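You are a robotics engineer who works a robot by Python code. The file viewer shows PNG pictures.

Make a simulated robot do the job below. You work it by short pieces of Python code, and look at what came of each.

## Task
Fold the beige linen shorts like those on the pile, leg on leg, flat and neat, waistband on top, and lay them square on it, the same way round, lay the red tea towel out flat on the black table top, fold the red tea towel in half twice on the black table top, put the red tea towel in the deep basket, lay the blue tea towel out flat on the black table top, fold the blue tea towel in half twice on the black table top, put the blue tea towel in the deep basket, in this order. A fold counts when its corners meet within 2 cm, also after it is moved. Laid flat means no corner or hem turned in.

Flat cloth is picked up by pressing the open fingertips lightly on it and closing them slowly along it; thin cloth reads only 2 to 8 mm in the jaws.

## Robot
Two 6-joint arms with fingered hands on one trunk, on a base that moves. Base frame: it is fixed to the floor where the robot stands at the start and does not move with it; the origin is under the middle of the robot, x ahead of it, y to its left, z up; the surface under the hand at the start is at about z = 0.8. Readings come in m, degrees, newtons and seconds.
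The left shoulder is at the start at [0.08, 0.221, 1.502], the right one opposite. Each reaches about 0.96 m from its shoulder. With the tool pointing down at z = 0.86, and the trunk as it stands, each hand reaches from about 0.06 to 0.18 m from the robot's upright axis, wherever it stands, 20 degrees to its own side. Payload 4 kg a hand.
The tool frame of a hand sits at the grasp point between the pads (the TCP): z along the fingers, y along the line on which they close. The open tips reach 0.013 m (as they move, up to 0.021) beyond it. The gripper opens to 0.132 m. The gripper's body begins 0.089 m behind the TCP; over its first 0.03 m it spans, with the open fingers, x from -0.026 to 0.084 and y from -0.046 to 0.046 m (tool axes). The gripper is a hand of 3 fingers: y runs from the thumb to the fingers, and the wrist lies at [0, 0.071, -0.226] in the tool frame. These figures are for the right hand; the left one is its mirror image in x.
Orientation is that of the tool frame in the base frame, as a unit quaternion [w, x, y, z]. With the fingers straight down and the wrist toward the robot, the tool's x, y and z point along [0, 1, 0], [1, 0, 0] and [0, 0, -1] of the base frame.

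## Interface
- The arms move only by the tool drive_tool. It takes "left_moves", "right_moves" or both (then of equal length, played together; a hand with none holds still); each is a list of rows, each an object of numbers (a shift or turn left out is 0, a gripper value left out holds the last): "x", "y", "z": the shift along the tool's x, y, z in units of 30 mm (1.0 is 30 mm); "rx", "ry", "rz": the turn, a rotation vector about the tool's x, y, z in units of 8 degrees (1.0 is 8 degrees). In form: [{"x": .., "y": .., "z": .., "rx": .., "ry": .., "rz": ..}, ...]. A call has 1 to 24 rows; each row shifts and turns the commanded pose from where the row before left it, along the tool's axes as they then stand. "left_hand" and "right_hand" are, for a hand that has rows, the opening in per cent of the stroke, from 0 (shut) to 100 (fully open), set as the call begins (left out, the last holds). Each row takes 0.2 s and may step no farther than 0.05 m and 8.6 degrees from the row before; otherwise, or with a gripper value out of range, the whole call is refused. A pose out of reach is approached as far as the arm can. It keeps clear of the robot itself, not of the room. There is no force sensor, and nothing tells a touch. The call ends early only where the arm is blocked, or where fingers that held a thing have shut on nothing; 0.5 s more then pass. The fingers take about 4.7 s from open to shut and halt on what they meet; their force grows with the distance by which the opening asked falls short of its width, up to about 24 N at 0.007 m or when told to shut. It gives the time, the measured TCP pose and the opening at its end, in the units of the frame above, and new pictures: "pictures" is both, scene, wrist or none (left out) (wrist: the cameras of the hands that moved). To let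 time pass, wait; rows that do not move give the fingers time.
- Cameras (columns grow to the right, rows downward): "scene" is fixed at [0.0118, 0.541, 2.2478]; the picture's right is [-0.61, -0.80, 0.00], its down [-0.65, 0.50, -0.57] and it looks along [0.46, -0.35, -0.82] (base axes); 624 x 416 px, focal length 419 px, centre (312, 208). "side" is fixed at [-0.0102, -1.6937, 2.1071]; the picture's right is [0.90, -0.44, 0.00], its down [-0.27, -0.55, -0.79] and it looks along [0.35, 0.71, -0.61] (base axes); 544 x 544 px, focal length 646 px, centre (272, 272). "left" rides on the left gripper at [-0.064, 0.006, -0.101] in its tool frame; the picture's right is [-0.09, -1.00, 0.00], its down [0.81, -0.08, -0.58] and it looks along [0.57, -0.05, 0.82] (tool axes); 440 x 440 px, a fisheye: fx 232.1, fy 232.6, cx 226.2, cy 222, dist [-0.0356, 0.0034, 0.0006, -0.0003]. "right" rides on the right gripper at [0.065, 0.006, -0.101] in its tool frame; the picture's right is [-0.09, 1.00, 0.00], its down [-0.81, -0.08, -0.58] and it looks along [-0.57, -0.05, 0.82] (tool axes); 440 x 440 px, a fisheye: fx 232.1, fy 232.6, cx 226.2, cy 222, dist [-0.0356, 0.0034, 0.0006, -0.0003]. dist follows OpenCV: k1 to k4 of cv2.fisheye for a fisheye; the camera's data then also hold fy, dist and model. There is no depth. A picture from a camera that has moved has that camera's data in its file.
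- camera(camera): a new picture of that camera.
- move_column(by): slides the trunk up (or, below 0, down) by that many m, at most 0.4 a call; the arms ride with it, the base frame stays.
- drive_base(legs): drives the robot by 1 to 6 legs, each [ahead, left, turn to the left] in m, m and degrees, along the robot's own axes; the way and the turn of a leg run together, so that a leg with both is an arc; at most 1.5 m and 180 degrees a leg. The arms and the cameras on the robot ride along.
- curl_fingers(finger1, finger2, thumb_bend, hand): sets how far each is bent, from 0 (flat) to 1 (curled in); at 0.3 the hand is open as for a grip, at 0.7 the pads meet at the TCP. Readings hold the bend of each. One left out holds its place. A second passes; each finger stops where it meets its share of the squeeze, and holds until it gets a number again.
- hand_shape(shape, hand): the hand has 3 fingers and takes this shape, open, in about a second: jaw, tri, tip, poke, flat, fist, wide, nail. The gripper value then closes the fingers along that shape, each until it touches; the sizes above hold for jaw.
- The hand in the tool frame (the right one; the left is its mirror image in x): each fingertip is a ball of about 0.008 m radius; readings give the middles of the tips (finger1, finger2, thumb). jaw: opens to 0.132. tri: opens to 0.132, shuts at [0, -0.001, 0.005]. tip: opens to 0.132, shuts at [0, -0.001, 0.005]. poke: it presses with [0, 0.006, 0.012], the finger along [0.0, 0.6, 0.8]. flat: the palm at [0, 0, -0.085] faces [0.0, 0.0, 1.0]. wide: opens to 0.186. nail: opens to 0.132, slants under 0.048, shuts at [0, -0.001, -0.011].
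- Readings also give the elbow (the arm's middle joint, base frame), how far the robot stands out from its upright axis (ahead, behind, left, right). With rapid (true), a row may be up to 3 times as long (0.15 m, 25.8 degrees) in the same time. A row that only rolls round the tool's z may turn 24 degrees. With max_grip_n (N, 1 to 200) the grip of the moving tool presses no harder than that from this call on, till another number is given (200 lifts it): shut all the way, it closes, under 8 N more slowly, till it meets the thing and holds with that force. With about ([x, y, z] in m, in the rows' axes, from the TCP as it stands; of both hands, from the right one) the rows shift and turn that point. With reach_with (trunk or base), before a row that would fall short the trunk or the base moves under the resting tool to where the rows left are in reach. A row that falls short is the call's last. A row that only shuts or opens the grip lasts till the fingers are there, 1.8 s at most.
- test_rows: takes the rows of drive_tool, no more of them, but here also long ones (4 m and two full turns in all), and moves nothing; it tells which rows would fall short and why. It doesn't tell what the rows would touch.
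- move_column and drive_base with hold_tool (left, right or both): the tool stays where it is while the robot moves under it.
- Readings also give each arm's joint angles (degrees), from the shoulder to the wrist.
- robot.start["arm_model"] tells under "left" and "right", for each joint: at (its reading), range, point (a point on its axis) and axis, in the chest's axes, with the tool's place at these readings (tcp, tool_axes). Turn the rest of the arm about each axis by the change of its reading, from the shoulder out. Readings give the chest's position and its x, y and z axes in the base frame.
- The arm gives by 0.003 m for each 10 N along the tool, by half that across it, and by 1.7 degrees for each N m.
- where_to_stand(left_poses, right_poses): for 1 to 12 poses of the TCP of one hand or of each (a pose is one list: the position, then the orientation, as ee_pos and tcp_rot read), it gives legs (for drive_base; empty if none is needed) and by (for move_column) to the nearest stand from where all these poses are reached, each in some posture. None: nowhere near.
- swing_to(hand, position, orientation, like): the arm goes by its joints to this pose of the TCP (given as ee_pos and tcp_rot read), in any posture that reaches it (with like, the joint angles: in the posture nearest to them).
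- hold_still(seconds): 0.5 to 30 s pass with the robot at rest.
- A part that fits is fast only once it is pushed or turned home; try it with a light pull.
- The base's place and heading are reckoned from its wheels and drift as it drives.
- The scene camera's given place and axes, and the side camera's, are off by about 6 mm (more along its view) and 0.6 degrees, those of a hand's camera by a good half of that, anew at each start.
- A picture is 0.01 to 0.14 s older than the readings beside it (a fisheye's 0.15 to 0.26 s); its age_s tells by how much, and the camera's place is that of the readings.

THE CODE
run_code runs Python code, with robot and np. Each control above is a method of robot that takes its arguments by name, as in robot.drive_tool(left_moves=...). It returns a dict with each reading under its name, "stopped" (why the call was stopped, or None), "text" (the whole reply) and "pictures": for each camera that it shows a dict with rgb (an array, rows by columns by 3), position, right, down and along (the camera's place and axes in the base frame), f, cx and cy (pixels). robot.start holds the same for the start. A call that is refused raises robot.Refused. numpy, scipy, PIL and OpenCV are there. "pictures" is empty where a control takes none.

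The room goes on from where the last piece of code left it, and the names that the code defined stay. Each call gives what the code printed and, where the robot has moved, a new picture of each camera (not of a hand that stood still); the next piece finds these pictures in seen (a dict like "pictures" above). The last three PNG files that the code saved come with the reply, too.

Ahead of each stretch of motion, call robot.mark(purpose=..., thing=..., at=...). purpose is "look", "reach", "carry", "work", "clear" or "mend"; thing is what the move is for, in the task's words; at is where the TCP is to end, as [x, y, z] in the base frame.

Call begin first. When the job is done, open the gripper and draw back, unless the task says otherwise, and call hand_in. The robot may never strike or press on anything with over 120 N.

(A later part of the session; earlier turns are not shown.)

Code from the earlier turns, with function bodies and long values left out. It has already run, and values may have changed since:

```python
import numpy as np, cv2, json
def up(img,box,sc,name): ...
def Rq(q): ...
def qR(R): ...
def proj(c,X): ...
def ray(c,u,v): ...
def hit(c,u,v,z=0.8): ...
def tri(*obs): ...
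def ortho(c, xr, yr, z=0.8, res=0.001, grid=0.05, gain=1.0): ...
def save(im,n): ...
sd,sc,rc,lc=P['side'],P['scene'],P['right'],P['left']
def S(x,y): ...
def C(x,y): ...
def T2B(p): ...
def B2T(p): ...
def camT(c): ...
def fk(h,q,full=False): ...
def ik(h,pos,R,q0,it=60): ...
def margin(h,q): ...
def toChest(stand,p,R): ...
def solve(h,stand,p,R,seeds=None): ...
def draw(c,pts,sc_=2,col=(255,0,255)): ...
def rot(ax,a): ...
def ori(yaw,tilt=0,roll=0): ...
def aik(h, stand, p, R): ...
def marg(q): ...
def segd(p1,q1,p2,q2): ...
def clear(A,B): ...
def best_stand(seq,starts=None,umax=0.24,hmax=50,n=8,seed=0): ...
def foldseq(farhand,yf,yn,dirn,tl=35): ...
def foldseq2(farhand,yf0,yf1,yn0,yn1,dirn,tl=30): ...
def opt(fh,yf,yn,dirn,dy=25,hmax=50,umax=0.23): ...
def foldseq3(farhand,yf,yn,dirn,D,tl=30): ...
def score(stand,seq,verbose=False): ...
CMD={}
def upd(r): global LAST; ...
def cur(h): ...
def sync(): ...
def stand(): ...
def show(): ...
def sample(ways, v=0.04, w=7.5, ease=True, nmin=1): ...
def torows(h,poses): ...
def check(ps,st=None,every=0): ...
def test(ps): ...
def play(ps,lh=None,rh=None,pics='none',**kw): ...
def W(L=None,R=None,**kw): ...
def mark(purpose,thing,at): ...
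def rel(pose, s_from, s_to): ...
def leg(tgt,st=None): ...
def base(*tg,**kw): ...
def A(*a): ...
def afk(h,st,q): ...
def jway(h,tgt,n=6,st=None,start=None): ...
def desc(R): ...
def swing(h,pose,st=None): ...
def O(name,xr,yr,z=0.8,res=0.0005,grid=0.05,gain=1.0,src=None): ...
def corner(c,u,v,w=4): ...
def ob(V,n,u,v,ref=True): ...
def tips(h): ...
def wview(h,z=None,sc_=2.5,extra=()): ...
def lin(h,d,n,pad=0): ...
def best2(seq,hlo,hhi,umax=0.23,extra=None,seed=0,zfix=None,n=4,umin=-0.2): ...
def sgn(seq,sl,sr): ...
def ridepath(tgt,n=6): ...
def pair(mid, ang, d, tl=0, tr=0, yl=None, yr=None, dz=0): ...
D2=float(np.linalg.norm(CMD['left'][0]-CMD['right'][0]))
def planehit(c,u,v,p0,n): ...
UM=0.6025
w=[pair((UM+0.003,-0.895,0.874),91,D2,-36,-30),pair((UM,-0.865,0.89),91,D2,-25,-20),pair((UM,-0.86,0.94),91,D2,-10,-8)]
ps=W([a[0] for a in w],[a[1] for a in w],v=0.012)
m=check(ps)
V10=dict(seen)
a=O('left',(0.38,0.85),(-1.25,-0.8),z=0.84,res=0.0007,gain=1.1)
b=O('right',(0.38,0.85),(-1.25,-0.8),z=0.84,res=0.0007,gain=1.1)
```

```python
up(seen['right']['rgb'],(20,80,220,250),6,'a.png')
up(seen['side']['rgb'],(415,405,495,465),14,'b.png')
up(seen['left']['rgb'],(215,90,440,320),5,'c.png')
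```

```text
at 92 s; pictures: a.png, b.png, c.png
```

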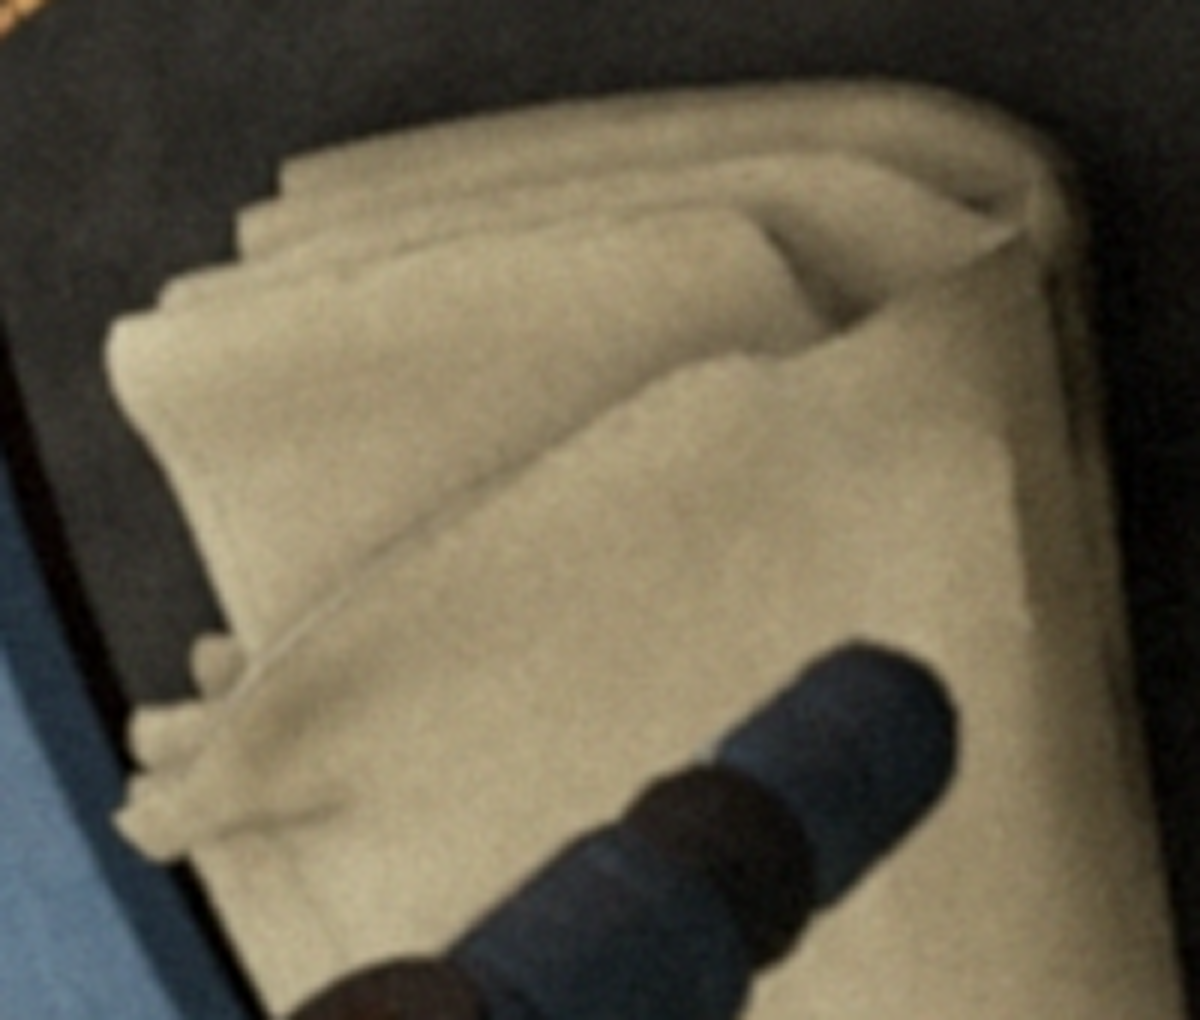

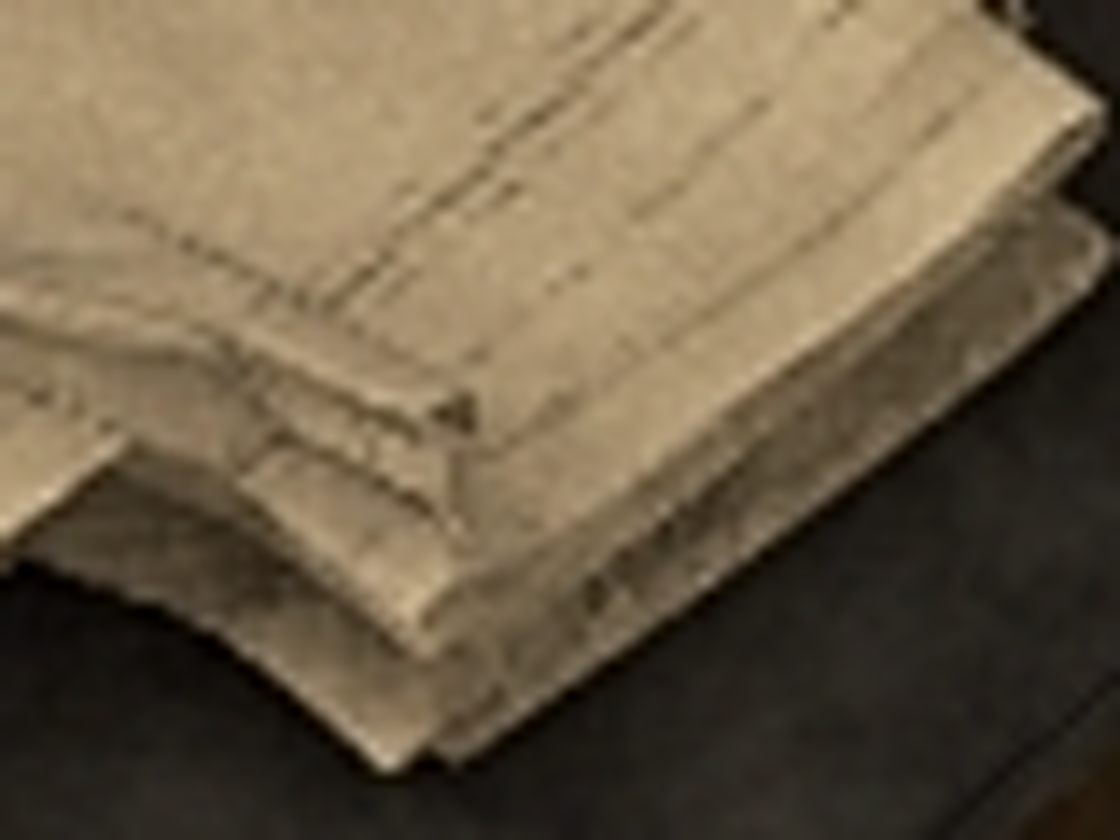

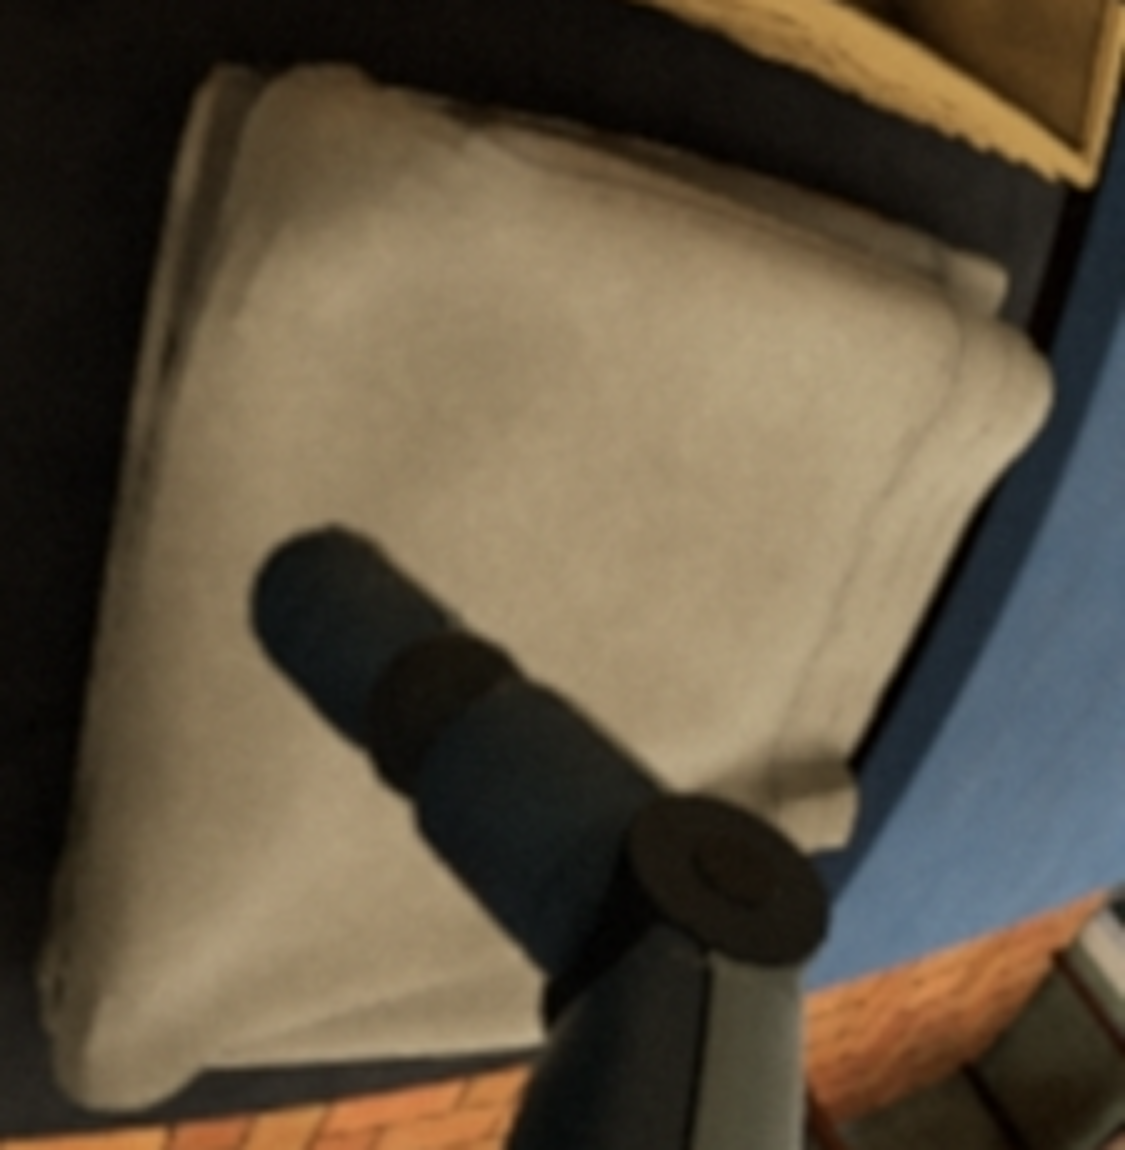

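```python
def Z(V,n,x0,y0,sc_): return lambda x,y:(camT(V[n]),x0+(x+.5)/sc_-.5,y0+(y+.5)/sc_-.5)
# shift the side camera into the present odometry frame by the pile's corners
def shifted(c,d):
    c=dict(c); c['position']=c['position']+A(*d); return c
sdT=camT(V10['side']); 
for nm,(x,y) in dict(fl=(368,379),fr=(696,610),wn=(505,767)).items():
    o=S(x,y); print(nm,hit(camT(sd),o[1],o[2],0.831).round(4))
OFF=(0.019,-0.005,0)
def Sx(x,y): return (shifted(sdT,OFF),415+(x+.5)/14-.5,405+(y+.5)/14-.5)
Rx=Z(V10,'right',20,80,6); Lx=Z(V10,'left',215,90,5)
print('curl top',tri(Sx(425,412),Lx(852,845)),tri(Sx(425,412),Rx(115,820)),tri(Lx(852,845),Rx(115,820)))
print('curl inner',tri(Sx(470,395),Lx(855,790)),tri(Sx(470,395),Rx(160,860)))
print('curl low',tri(Sx(450,500),Rx(128,775)))
print('lower corner',tri(Sx(425,630),Rx(130,712)))
print('centre loop',tri((shifted(sdT,OFF),330+930/6,320+512/6),Lx(1050,380)))
```

```text
fl [ 0.7286 -0.8948  0.831 ]
fr [ 0.7336 -1.1627  0.831 ]
wn [ 0.5448 -1.164   0.831 ]
curl top (array([ 0.56944174, -1.15082428,  0.87290439]), [0.0016, 0.0016]) (array([ 0.56253884, -1.1535804 ,  0.87463454]), [0.0057, 0.0057]) (array([ 0.56107439, -1.16165565,  0.86652824]), [0.0003, 0.0003])
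curl inner (array([ 0.58527008, -1.14935509,  0.863326  ]), [0.0018, 0.0018]) (array([ 0.57848006, -1.15283279,  0.86706017]), [0.0045, 0.0045])
curl low (array([ 0.56004498, -1.16246044,  0.86074889]), [0.0071, 0.0071])
lower corner (array([ 0.54829091, -1.17072356,  0.84603583]), [0.0056, 0.0056])
centre loop (array([ 0.72992307, -1.15277414,  0.86100517]), [0.0016, 0.0016])
at 92 s; pictures: none, as the robot has not moved
```

```python
wl=[(A(0.72,-0.915,0.915),ori(91,-3)),(A(0.727,-0.928,0.885),ori(91,0))]
wr=[(A(0.53,-1.04,0.945),ori(88,-2,0)),(A(0.565,-1.15,0.915),ori(85,0,15))]
print('lean',(-wr[-1][1][:,2]).round(2))
ps=W(wl,wr,v=0.03); m=check(ps,every=3)
```

```text
lean [ 0.26 -0.02  0.97]
0 {'left': [11.0, -3.0, 103.0, 36.0, -66.0, 129.0], 'right': [-53.0, 7.0, 92.0, -47.0, -95.0, -98.0]} 0.026
3 {'left': [8.0, 3.0, 96.0, 33.0, -65.0, 132.0], 'right': [-41.0, 11.0, 88.0, -43.0, -88.0, -106.0]} 0.07
6 {'left': [5.0, 8.0, 88.0, 29.0, -64.0, 134.0], 'right': [-30.0, 19.0, 79.0, -39.0, -82.0, -111.0]} 0.108
9 {'left': [4.0, 11.0, 81.0, 28.0, -62.0, 134.0], 'right': [-25.0, 39.0, 43.0, -42.0, -76.0, -110.0]} 0.105
11 {'left': [4.0, 12.0, 79.0, 27.0, -61.0, 134.0], 'right': [-24.0, 53.0, 5.0, -46.0, -68.0, -102.0]} 0.103
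rows 12 margin (-8.8, 'right', 11, [-24.0, 53.0, 5.0, -46.0, -68.0, -102.0]) clear (0.026, 0) jump 30 minj4 5
at 92 s; pictures: none, as the robot has not moved
```

```python
wr=[(A(0.53,-1.04,0.945),ori(88,-2,-6)),(A(0.565,-1.15,0.905),ori(88,0,-15))]
ps=W(wl,wr,v=0.03); m=check(ps,every=4)
score(stand(),[((A(0.70,-1.125,0.846),ori(91,-12,0)),(A(u,-1.148,0.85),ori(88,0,-18))) for u in(0.61,0.54)],True)
if m[0]>3 and m[1]>0:
    mark('work','beige linen shorts',(0.727,-0.928,0.853))
    play(ps,lh=0,rh=0,pics='wrist'); show()
```

```text
0 {'left': [11.0, -3.0, 103.0, 36.0, -66.0, 129.0], 'right': [-53.0, 7.0, 92.0, -47.0, -94.0, -98.0]} 0.027
4 {'left': [7.0, 5.0, 93.0, 31.0, -65.0, 133.0], 'right': [-36.0, 11.0, 89.0, -41.0, -83.0, -106.0]} 0.095
8 {'left': [4.0, 10.0, 83.0, 28.0, -62.0, 134.0], 'right': [-23.0, 19.0, 76.0, -33.0, -68.0, -110.0]} 0.156
11 {'left': [4.0, 12.0, 79.0, 27.0, -61.0, 134.0], 'right': [-18.0, 25.0, 62.0, -31.0, -56.0, -108.0]} 0.171
rows 12 margin (20.5, 'right', 0, [-53.0, 7.0, 92.0, -47.0, -94.0, -98.0]) clear (0.027, 0) jump 6 minj4 62
{'left': [-8.0, 45.0, 12.0, 65.0, -23.0, 99.0], 'right': [-21.0, 37.0, 31.0, -41.0, -40.0, -89.0]} clr 0.023
{'left': [-8.0, 45.0, 12.0, 65.0, -23.0, 99.0], 'right': [-16.0, 22.0, 57.0, -32.0, -45.0, -103.0]} clr 0.092
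t 95.0 stand [0.205, -0.57, -53.9, 1.502]
left [0.7268, -0.9274, 0.885] (91.0, -0.1, 0.2) cmd-meas [0.2, -0.6, 0.0] w 0.0 bend [0.71, 0.71, 0.7] q [4.0, 11.8, 0.0, 79.3, 27.9, -61.0, 133.8]
right [0.5645, -1.1501, 0.9052] (88.1, -0.0, -15.1) cmd-meas [0.5, 0.1, -0.2] w 0.0 bend [0.72, 0.71, 0.7] q [-18.2, 24.9, 0.0, 62.4, -30.8, -56.1, -107.8]
at 95 s; pictures: scene, right, left, side
```

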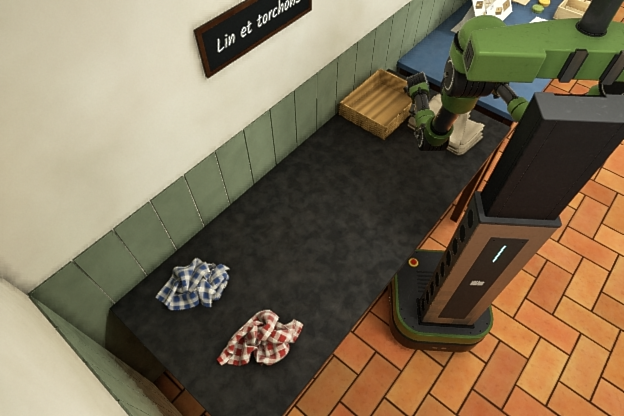

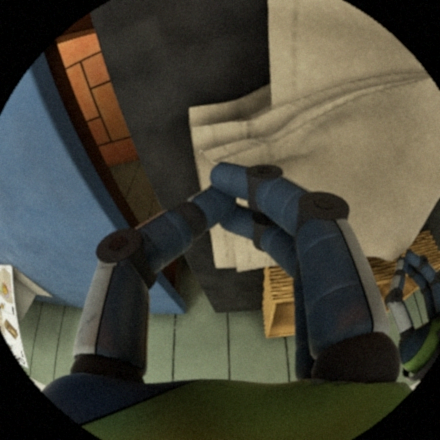

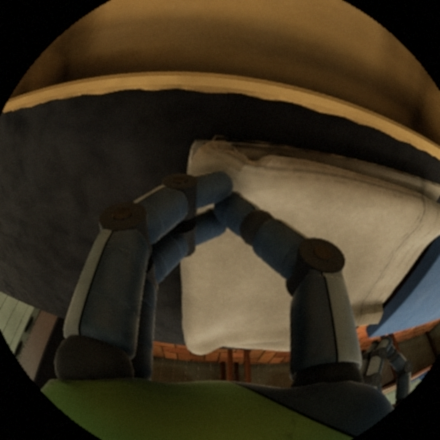

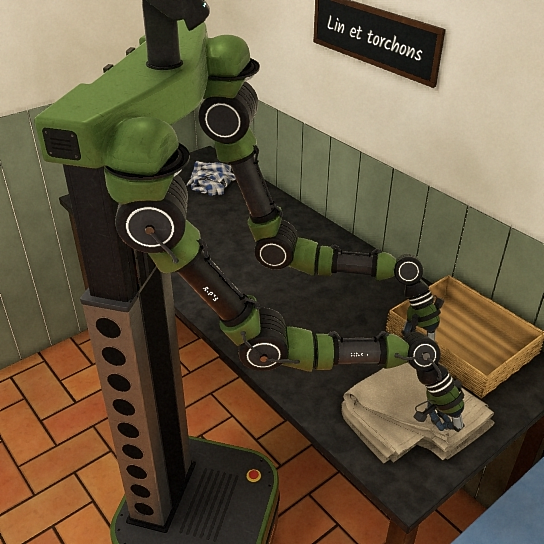

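```python
V11=dict(seen)
up(seen['right']['rgb'],(170,60,330,200),7,'a.png')
ps=W([(A(0.727,-0.928,0.853),ori(91,0))],v=0.007)
play(ps,pics='wrist'); show()
```

```text
t 96.9 stand [0.205, -0.57, -53.9, 1.502]
left [0.7277, -0.9275, 0.8539] (91.0, -0.1, 0.2) cmd-meas [-0.7, -0.5, -0.9] w 0.0 bend [0.73, 0.73, 0.71] q [4.1, 12.8, 0.0, 72.8, 29.6, -56.2, 130.6]
right [0.5644, -1.1498, 0.905] (88.1, -0.0, -15.1) cmd-meas [0.6, -0.2, 0.0] w 0.0 bend [0.71, 0.71, 0.7] q [-18.3, 24.9, 0.0, 62.4, -30.8, -56.1, -107.8]
at 97 s; pictures: scene, left, side, a.png
```

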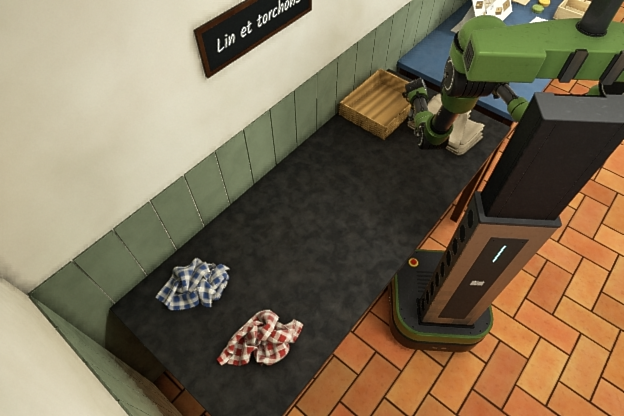

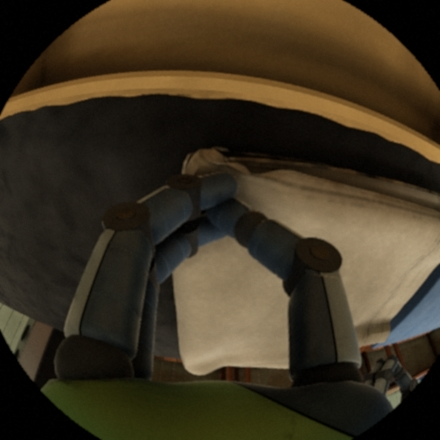

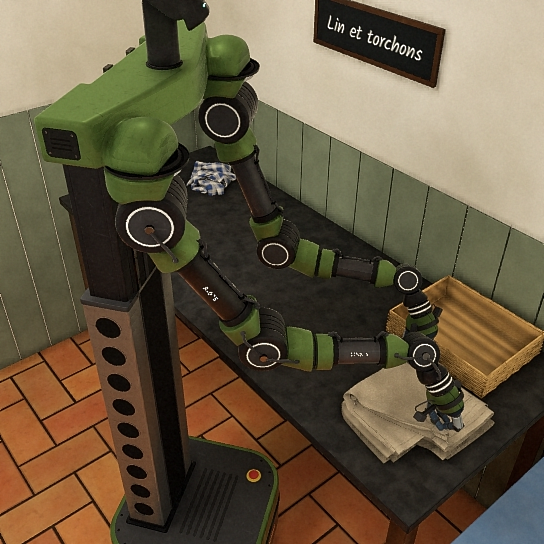

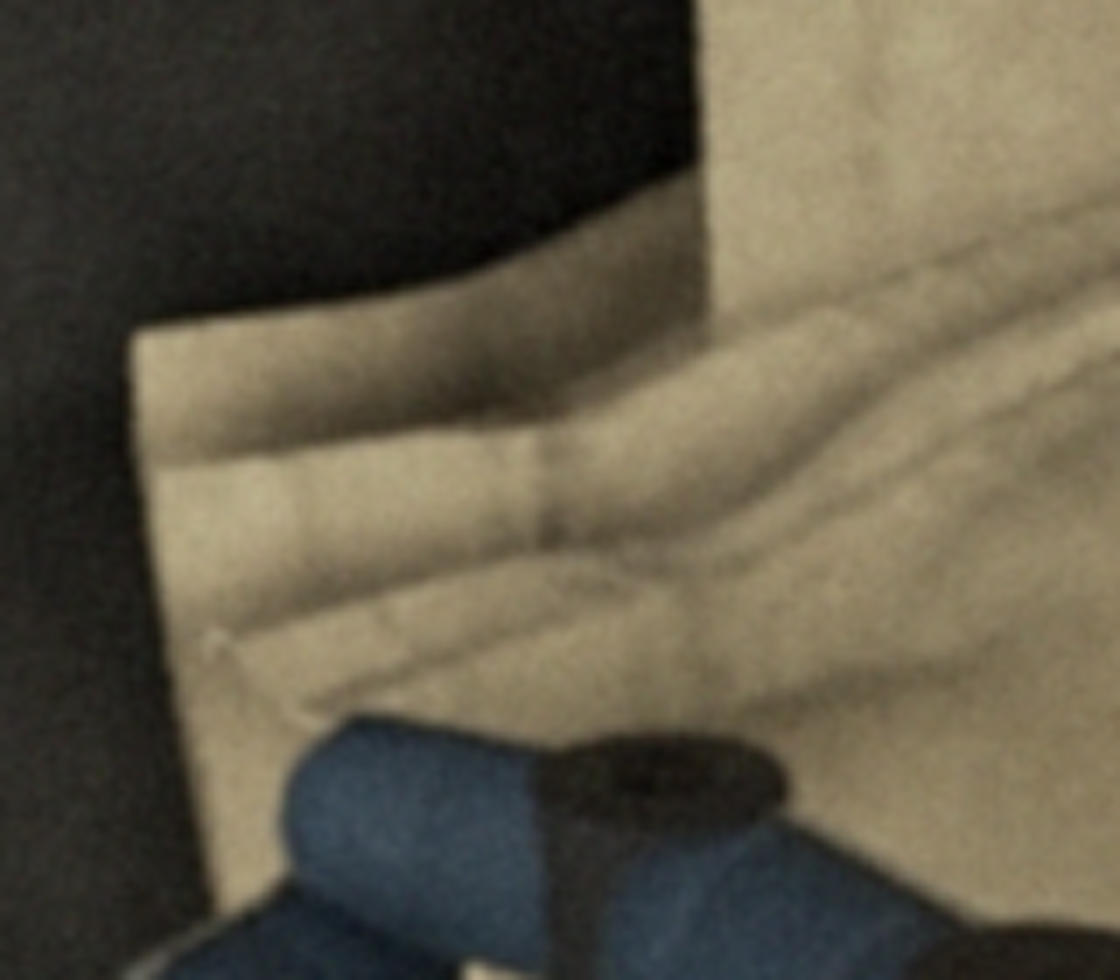

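```python
wl=[(A(0.725,-0.935,0.89),ori(91,-2)),(A(0.70,-1.05,0.895),ori(91,-14)),(A(0.695,-1.105,0.875),ori(91,-20))]
wr=[CMD['right'],(A(0.59,-1.146,0.90),ori(88,0,-15)),(A(0.612,-1.143,0.875),ori(88,0,-15))]
ps=W(wl,wr,v=0.025); m=check(ps,every=3)
score(stand(),[((A(0.695,-1.105,0.846),ori(91,-20,0)),(A(u,-1.143,0.85),ori(88,0,-15))) for u in(0.612,0.54)],True)
if m[0]>3 and m[1]>0:
    play(ps,lh=6,rh=6,pics='wrist'); show()
```

```text
0 {'left': [4.0, 12.0, 75.0, 29.0, -57.0, 132.0], 'right': [-18.0, 25.0, 62.0, -31.0, -56.0, -108.0]} 0.18
3 {'left': [1.0, 13.0, 77.0, 32.0, -54.0, 133.0], 'right': [-19.0, 26.0, 60.0, -31.0, -55.0, -107.0]} 0.138
6 {'left': [-3.0, 18.0, 68.0, 37.0, -44.0, 131.0], 'right': [-20.0, 28.0, 55.0, -33.0, -54.0, -104.0]} 0.086
9 {'left': [-6.0, 25.0, 52.0, 50.0, -33.0, 119.0], 'right': [-21.0, 34.0, 43.0, -36.0, -49.0, -98.0]} 0.027
10 {'left': [-6.0, 26.0, 49.0, 55.0, -31.0, 114.0], 'right': [-22.0, 35.0, 39.0, -38.0, -47.0, -95.0]} 0.021
rows 11 margin (25.2, 'right', 10, [-22.0, 35.0, 39.0, -38.0, -47.0, -95.0]) clear (0.021, 10) jump 6 minj4 39
{'left': [-6.0, 30.0, 38.0, 67.0, -27.0, 100.0], 'right': [-22.0, 40.0, 26.0, -43.0, -41.0, -87.0]} clr 0.021
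{'left': [-6.0, 30.0, 38.0, 67.0, -27.0, 100.0], 'right': [-17.0, 23.0, 56.0, -34.0, -48.0, -103.0]} clr 0.090
t 102.2 stand [0.205, -0.57, -53.9, 1.502]
left [0.6968, -1.1049, 0.8746] (91.1, -19.9, 0.2) cmd-meas [-1.8, -0.1, 0.4] w 0.0086 bend [0.68, 0.68, 0.67] q [-6.2, 26.5, 0.0, 49.5, 54.2, -31.1, 114.7]
right [0.6123, -1.1432, 0.8744] (88.1, -0.0, -15.1) cmd-meas [-0.3, 0.2, 0.6] w 0.0077 bend [0.68, 0.67, 0.67] q [-21.7, 35.0, 0.0, 40.5, -37.7, -48.2, -95.9]
at 102 s; pictures: scene, right, left, side
```

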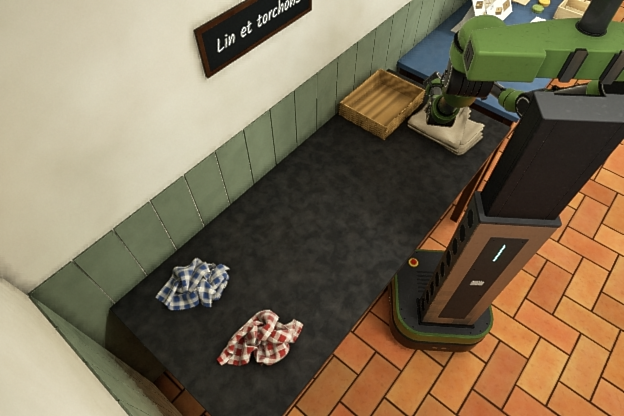

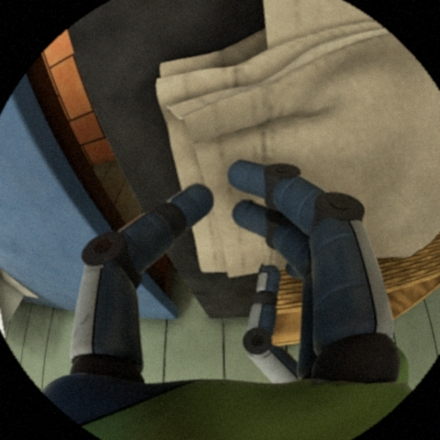

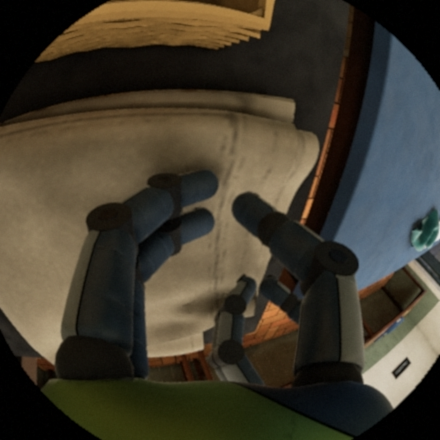

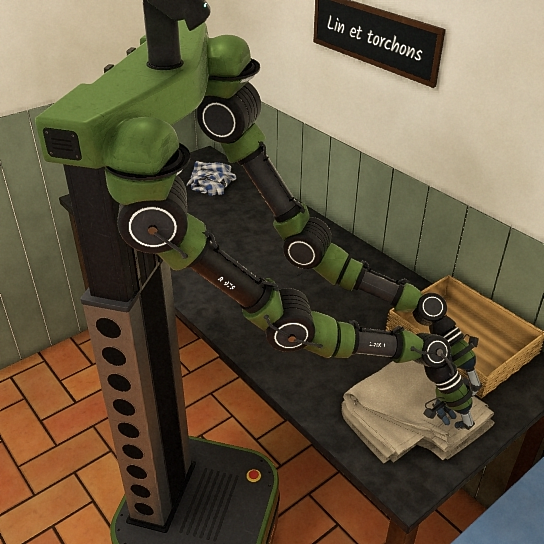

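```python
V12=dict(seen)
up(seen['right']['rgb'],(140,40,300,180),7,'a.png')
up(seen['side']['rgb'],(330,320,520,480),6,'b.png')
print(tips('right').round(3),tips('left').round(3))
```

```text
[[ 0.603 -1.131  0.865]
 [ 0.626 -1.131  0.873]
 [ 0.612 -1.156  0.871]] [[ 0.708 -1.096  0.866]
 [ 0.685 -1.096  0.866]
 [ 0.697 -1.119  0.875]]
at 102 s; pictures: a.png, b.png
```

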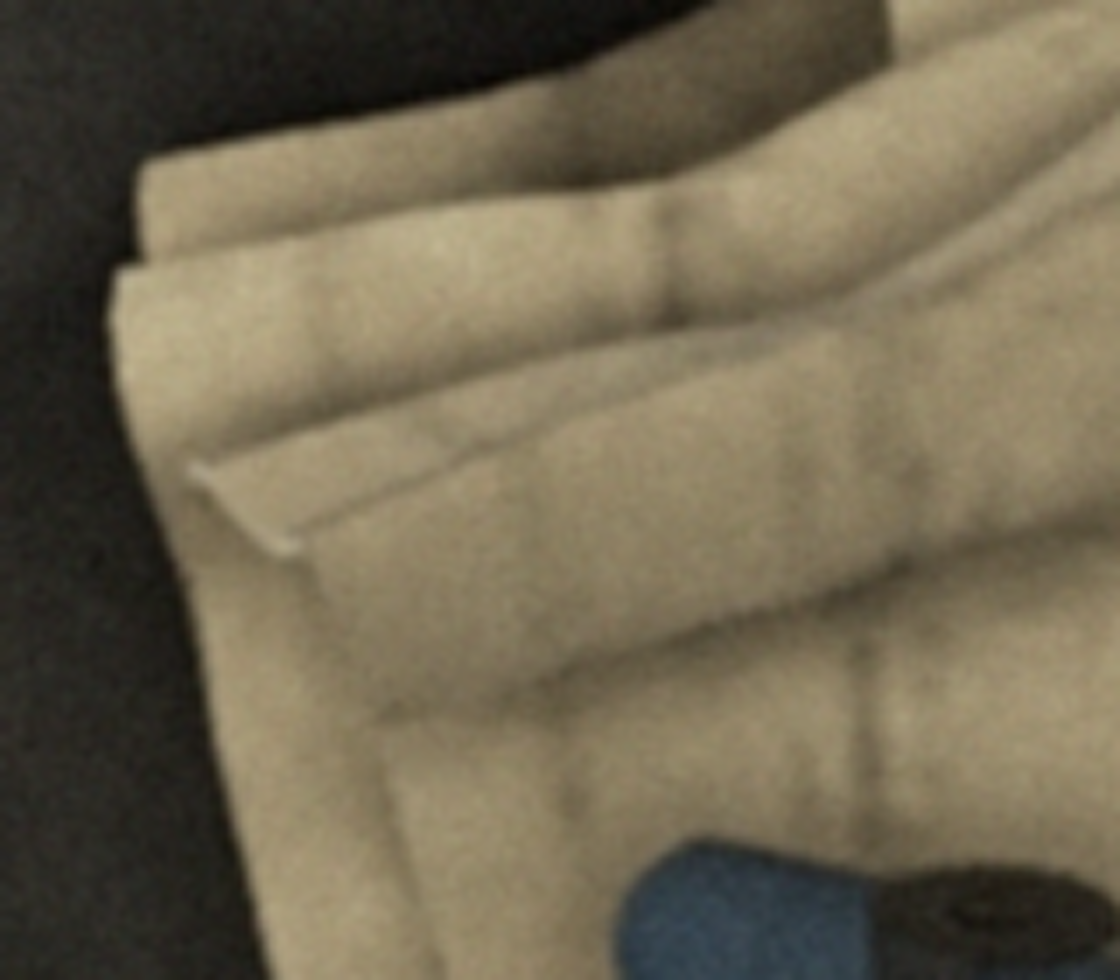

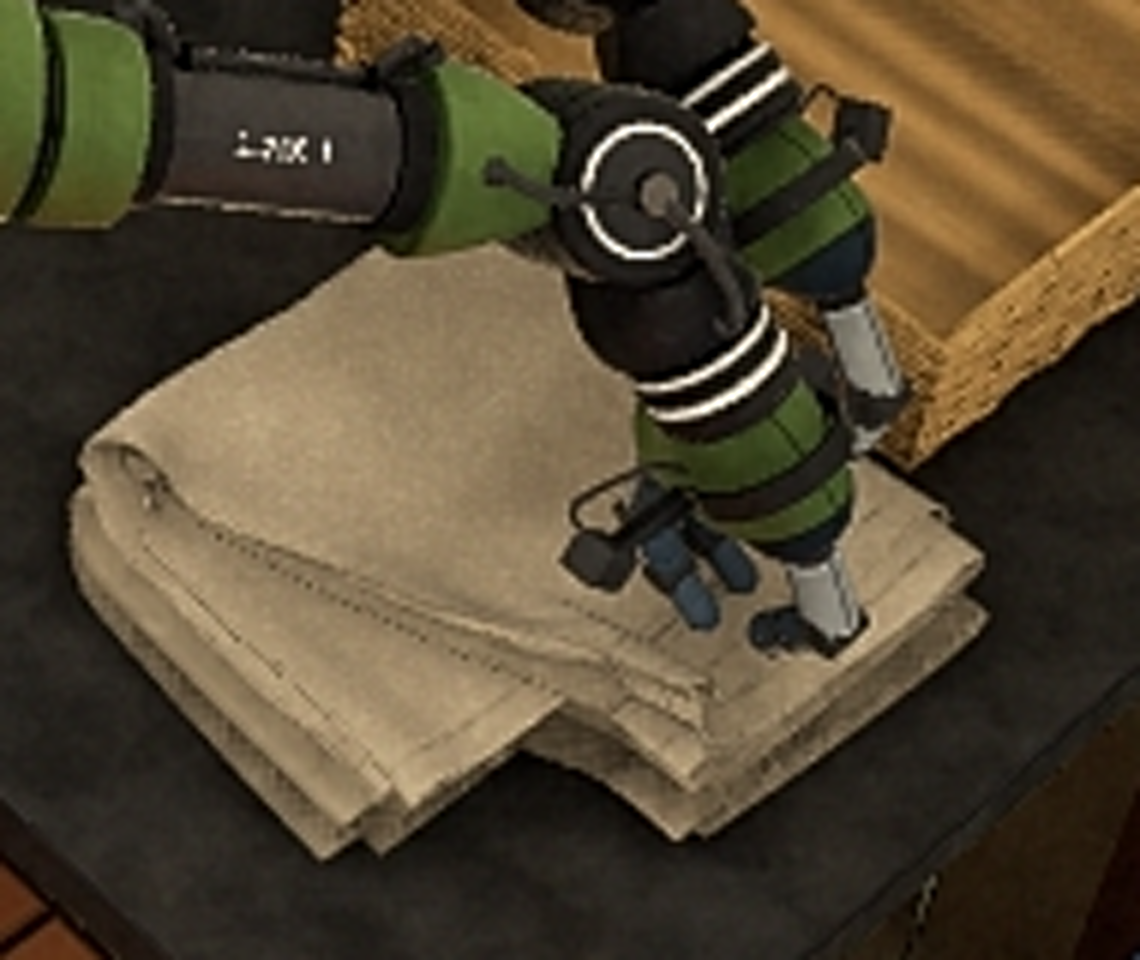

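```python
ps=W([(A(0.696,-1.105,0.849),ori(91,-20))],[(A(0.614,-1.148,0.856),ori(88,0,-15))],v=0.007); check(ps)
play(ps,pics='wrist'); show()
```

```text
rows 6 margin (12.0, 'right', 5, [-21.0, 40.0, 26.0, -43.0, -41.0, -88.0]) clear (0.021, 0) jump 3 minj4 26
t 103.9 stand [0.205, -0.57, -53.9, 1.502]
left [0.6976, -1.1051, 0.8525] (91.1, -20.1, 0.1) cmd-meas [-1.6, 0.1, -3.5] w 0.0078 bend [0.7, 0.7, 0.67] q [-6.1, 29.8, 0.0, 39.8, 64.0, -27.7, 103.4]
right [0.6138, -1.1478, 0.8558] (88.1, -0.0, -15.1) cmd-meas [0.2, -0.2, 0.2] w 0.0078 bend [0.68, 0.67, 0.67] q [-21.3, 40.6, 0.0, 26.5, -42.9, -41.6, -88.6]
at 104 s; pictures: scene, right, left, side
```

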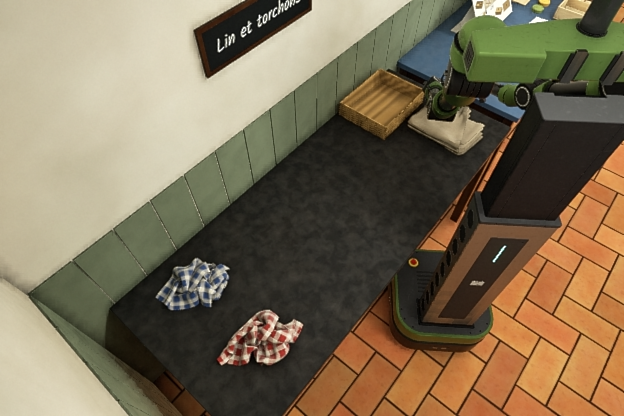

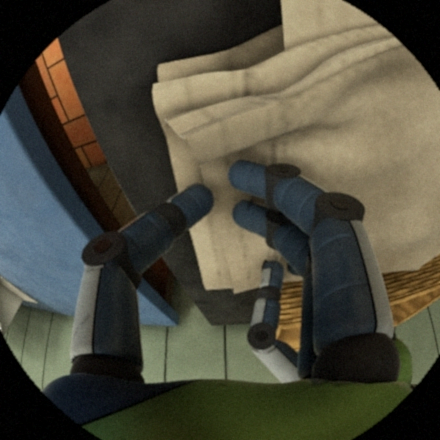

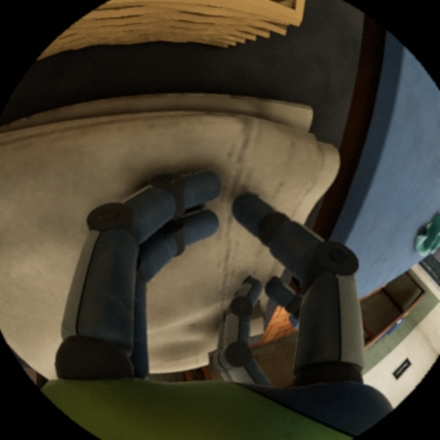

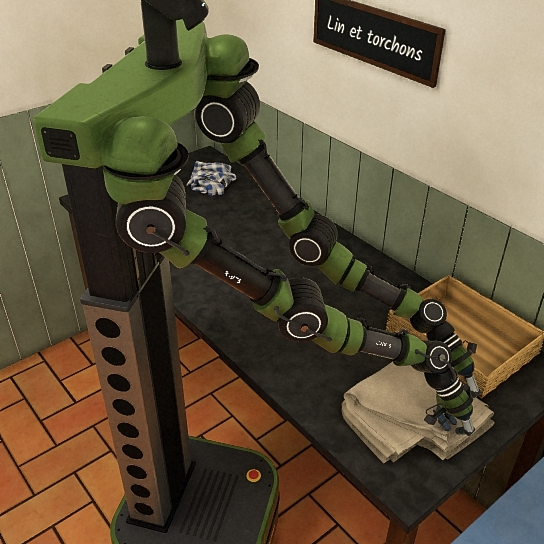

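```python
mark('work','beige linen shorts',(0.565,-1.148,0.855))
ps=W(None,[(A(0.568,-1.148,0.8548),ori(88,0,-15))],v=0.006); check(ps)
play(ps,pics='wrist'); show()
```

```text
rows 10 margin (14.1, 'right', 0, [-21.0, 39.0, 28.0, -42.0, -42.0, -90.0]) clear (0.025, 0) jump 4 minj4 28
t 107.3 stand [0.205, -0.57, -53.9, 1.502]
left [0.6977, -1.1071, 0.8546] (91.2, -20.1, -0.0) cmd-meas [-1.7, 2.1, -5.6] w 0.0074 bend [0.67, 0.68, 0.67] q [-6.1, 29.9, 0.0, 39.9, 64.0, -27.7, 103.6]
right [0.568, -1.1485, 0.8542] (88.1, -0.0, -15.1) cmd-meas [0.0, 0.5, 0.6] w 0.0083 bend [0.68, 0.67, 0.67] q [-18.6, 28.6, 0.0, 47.5, -35.9, -47.0, -99.6]
at 107 s; pictures: scene, right, side
```

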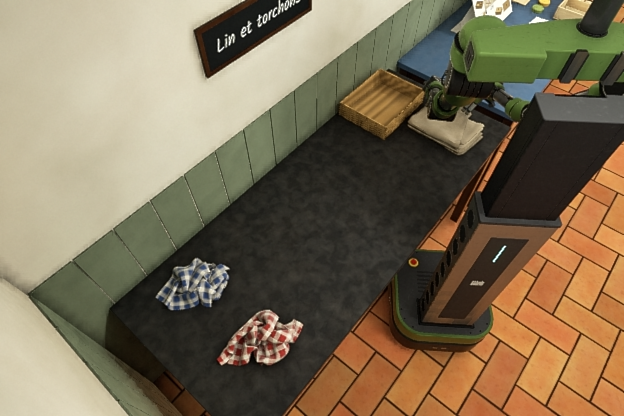

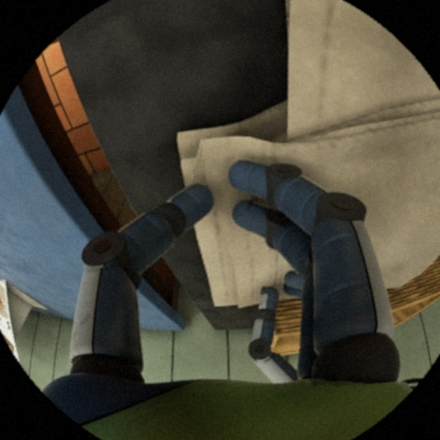

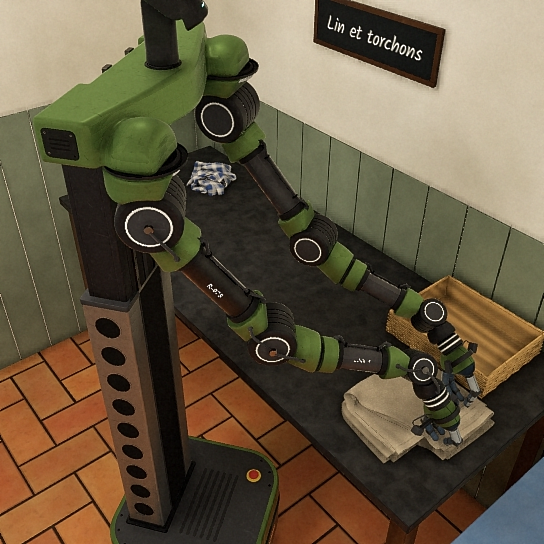

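```python
ps=W(None,[(A(0.564,-1.148,0.8495),ori(88,0,-15))],v=0.003,nmin=3); play(ps); show()
mark('clear','beige linen shorts',(0.57,-1.12,0.94))
ps=W([(A(0.696,-1.10,0.875),ori(91,-19)),(A(0.70,-1.04,0.94),ori(91,-8))],[(A(0.564,-1.148,0.875),ori(88,0,-14)),(A(0.54,-1.12,0.94),ori(88,0,-6))],v=0.02); check(ps)
play(ps,lh=33,rh=33,pics='wrist'); show()
```

```text
t 108.2 stand [0.205, -0.57, -53.9, 1.502]
left [0.6977, -1.1067, 0.8545] (91.3, -20.2, 0.1) cmd-meas [-1.7, 1.7, -5.5] w 0.0074 bend [0.68, 0.68, 0.67] q [-6.1, 30.0, 0.0, 39.7, 64.2, -27.7, 103.4]
right [0.5674, -1.1482, 0.8528] (88.1, -0.0, -15.3) cmd-meas [-3.4, 0.2, -3.3] w 0.0083 bend [0.68, 0.67, 0.67] q [-18.5, 28.5, 0.0, 47.4, -35.9, -46.5, -99.5]
rows 8 margin (28.9, 'left', 0, [-6.0, 28.0, 43.0, 60.0, -29.0, 108.0]) clear (0.069, 0) jump 10 minj4 43
t 110.9 stand [0.205, -0.57, -53.9, 1.502]
left [0.7013, -1.0397, 0.9401] (91.2, -8.3, 0.1) cmd-meas [-1.3, -0.3, -0.1] w 0.0445 bend [0.57, 0.56, 0.57] q [-4.3, 19.8, 0.0, 75.4, 28.0, -54.5, 141.3]
right [0.5409, -1.1201, 0.9387] (87.8, 0.2, -6.1) cmd-meas [-0.9, 0.1, 1.3] w 0.0438 bend [0.57, 0.57, 0.57] q [-21.5, 23.0, 0.0, 72.1, -32.9, -71.1, -113.8]
at 111 s; pictures: scene, right, left, side
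```

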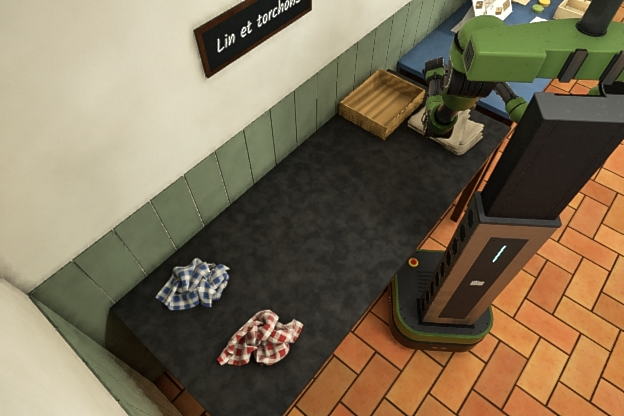

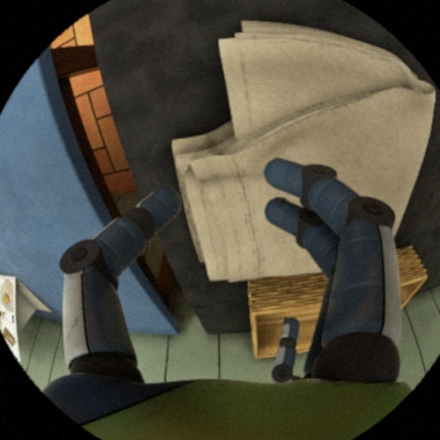

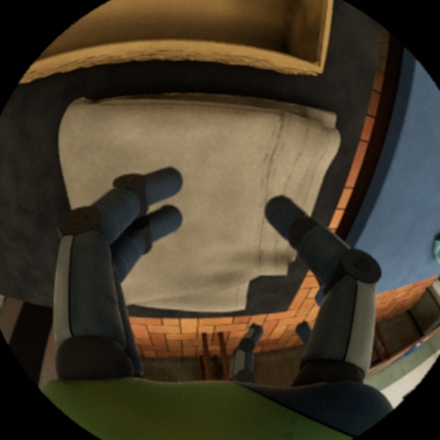

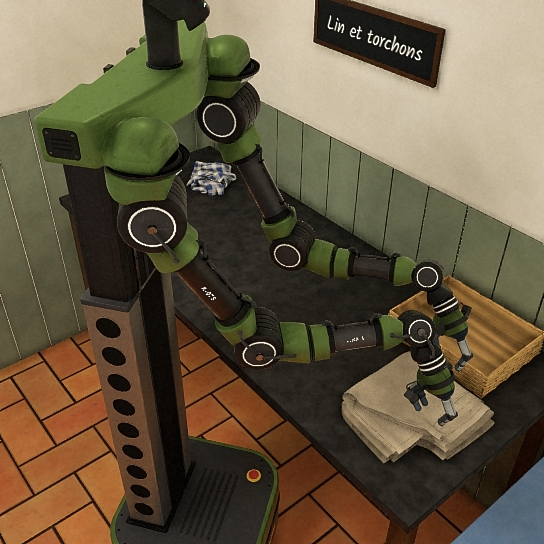

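```python
V13=dict(seen)
up(seen['side']['rgb'],(330,320,520,480),6,'b.png')
a=O('left',(0.38,0.85),(-1.25,-0.8),z=0.842,res=0.0007,gain=1.1); b=O('right',(0.38,0.85),(-1.25,-0.8),z=0.842,res=0.0007,gain=1.1)
save(np.hstack([a,b]),'a.png')
up(seen['right']['rgb'],(130,40,420,300),4,'c.png')
```

```text
at 111 s; pictures: b.png, a.png, c.png
```

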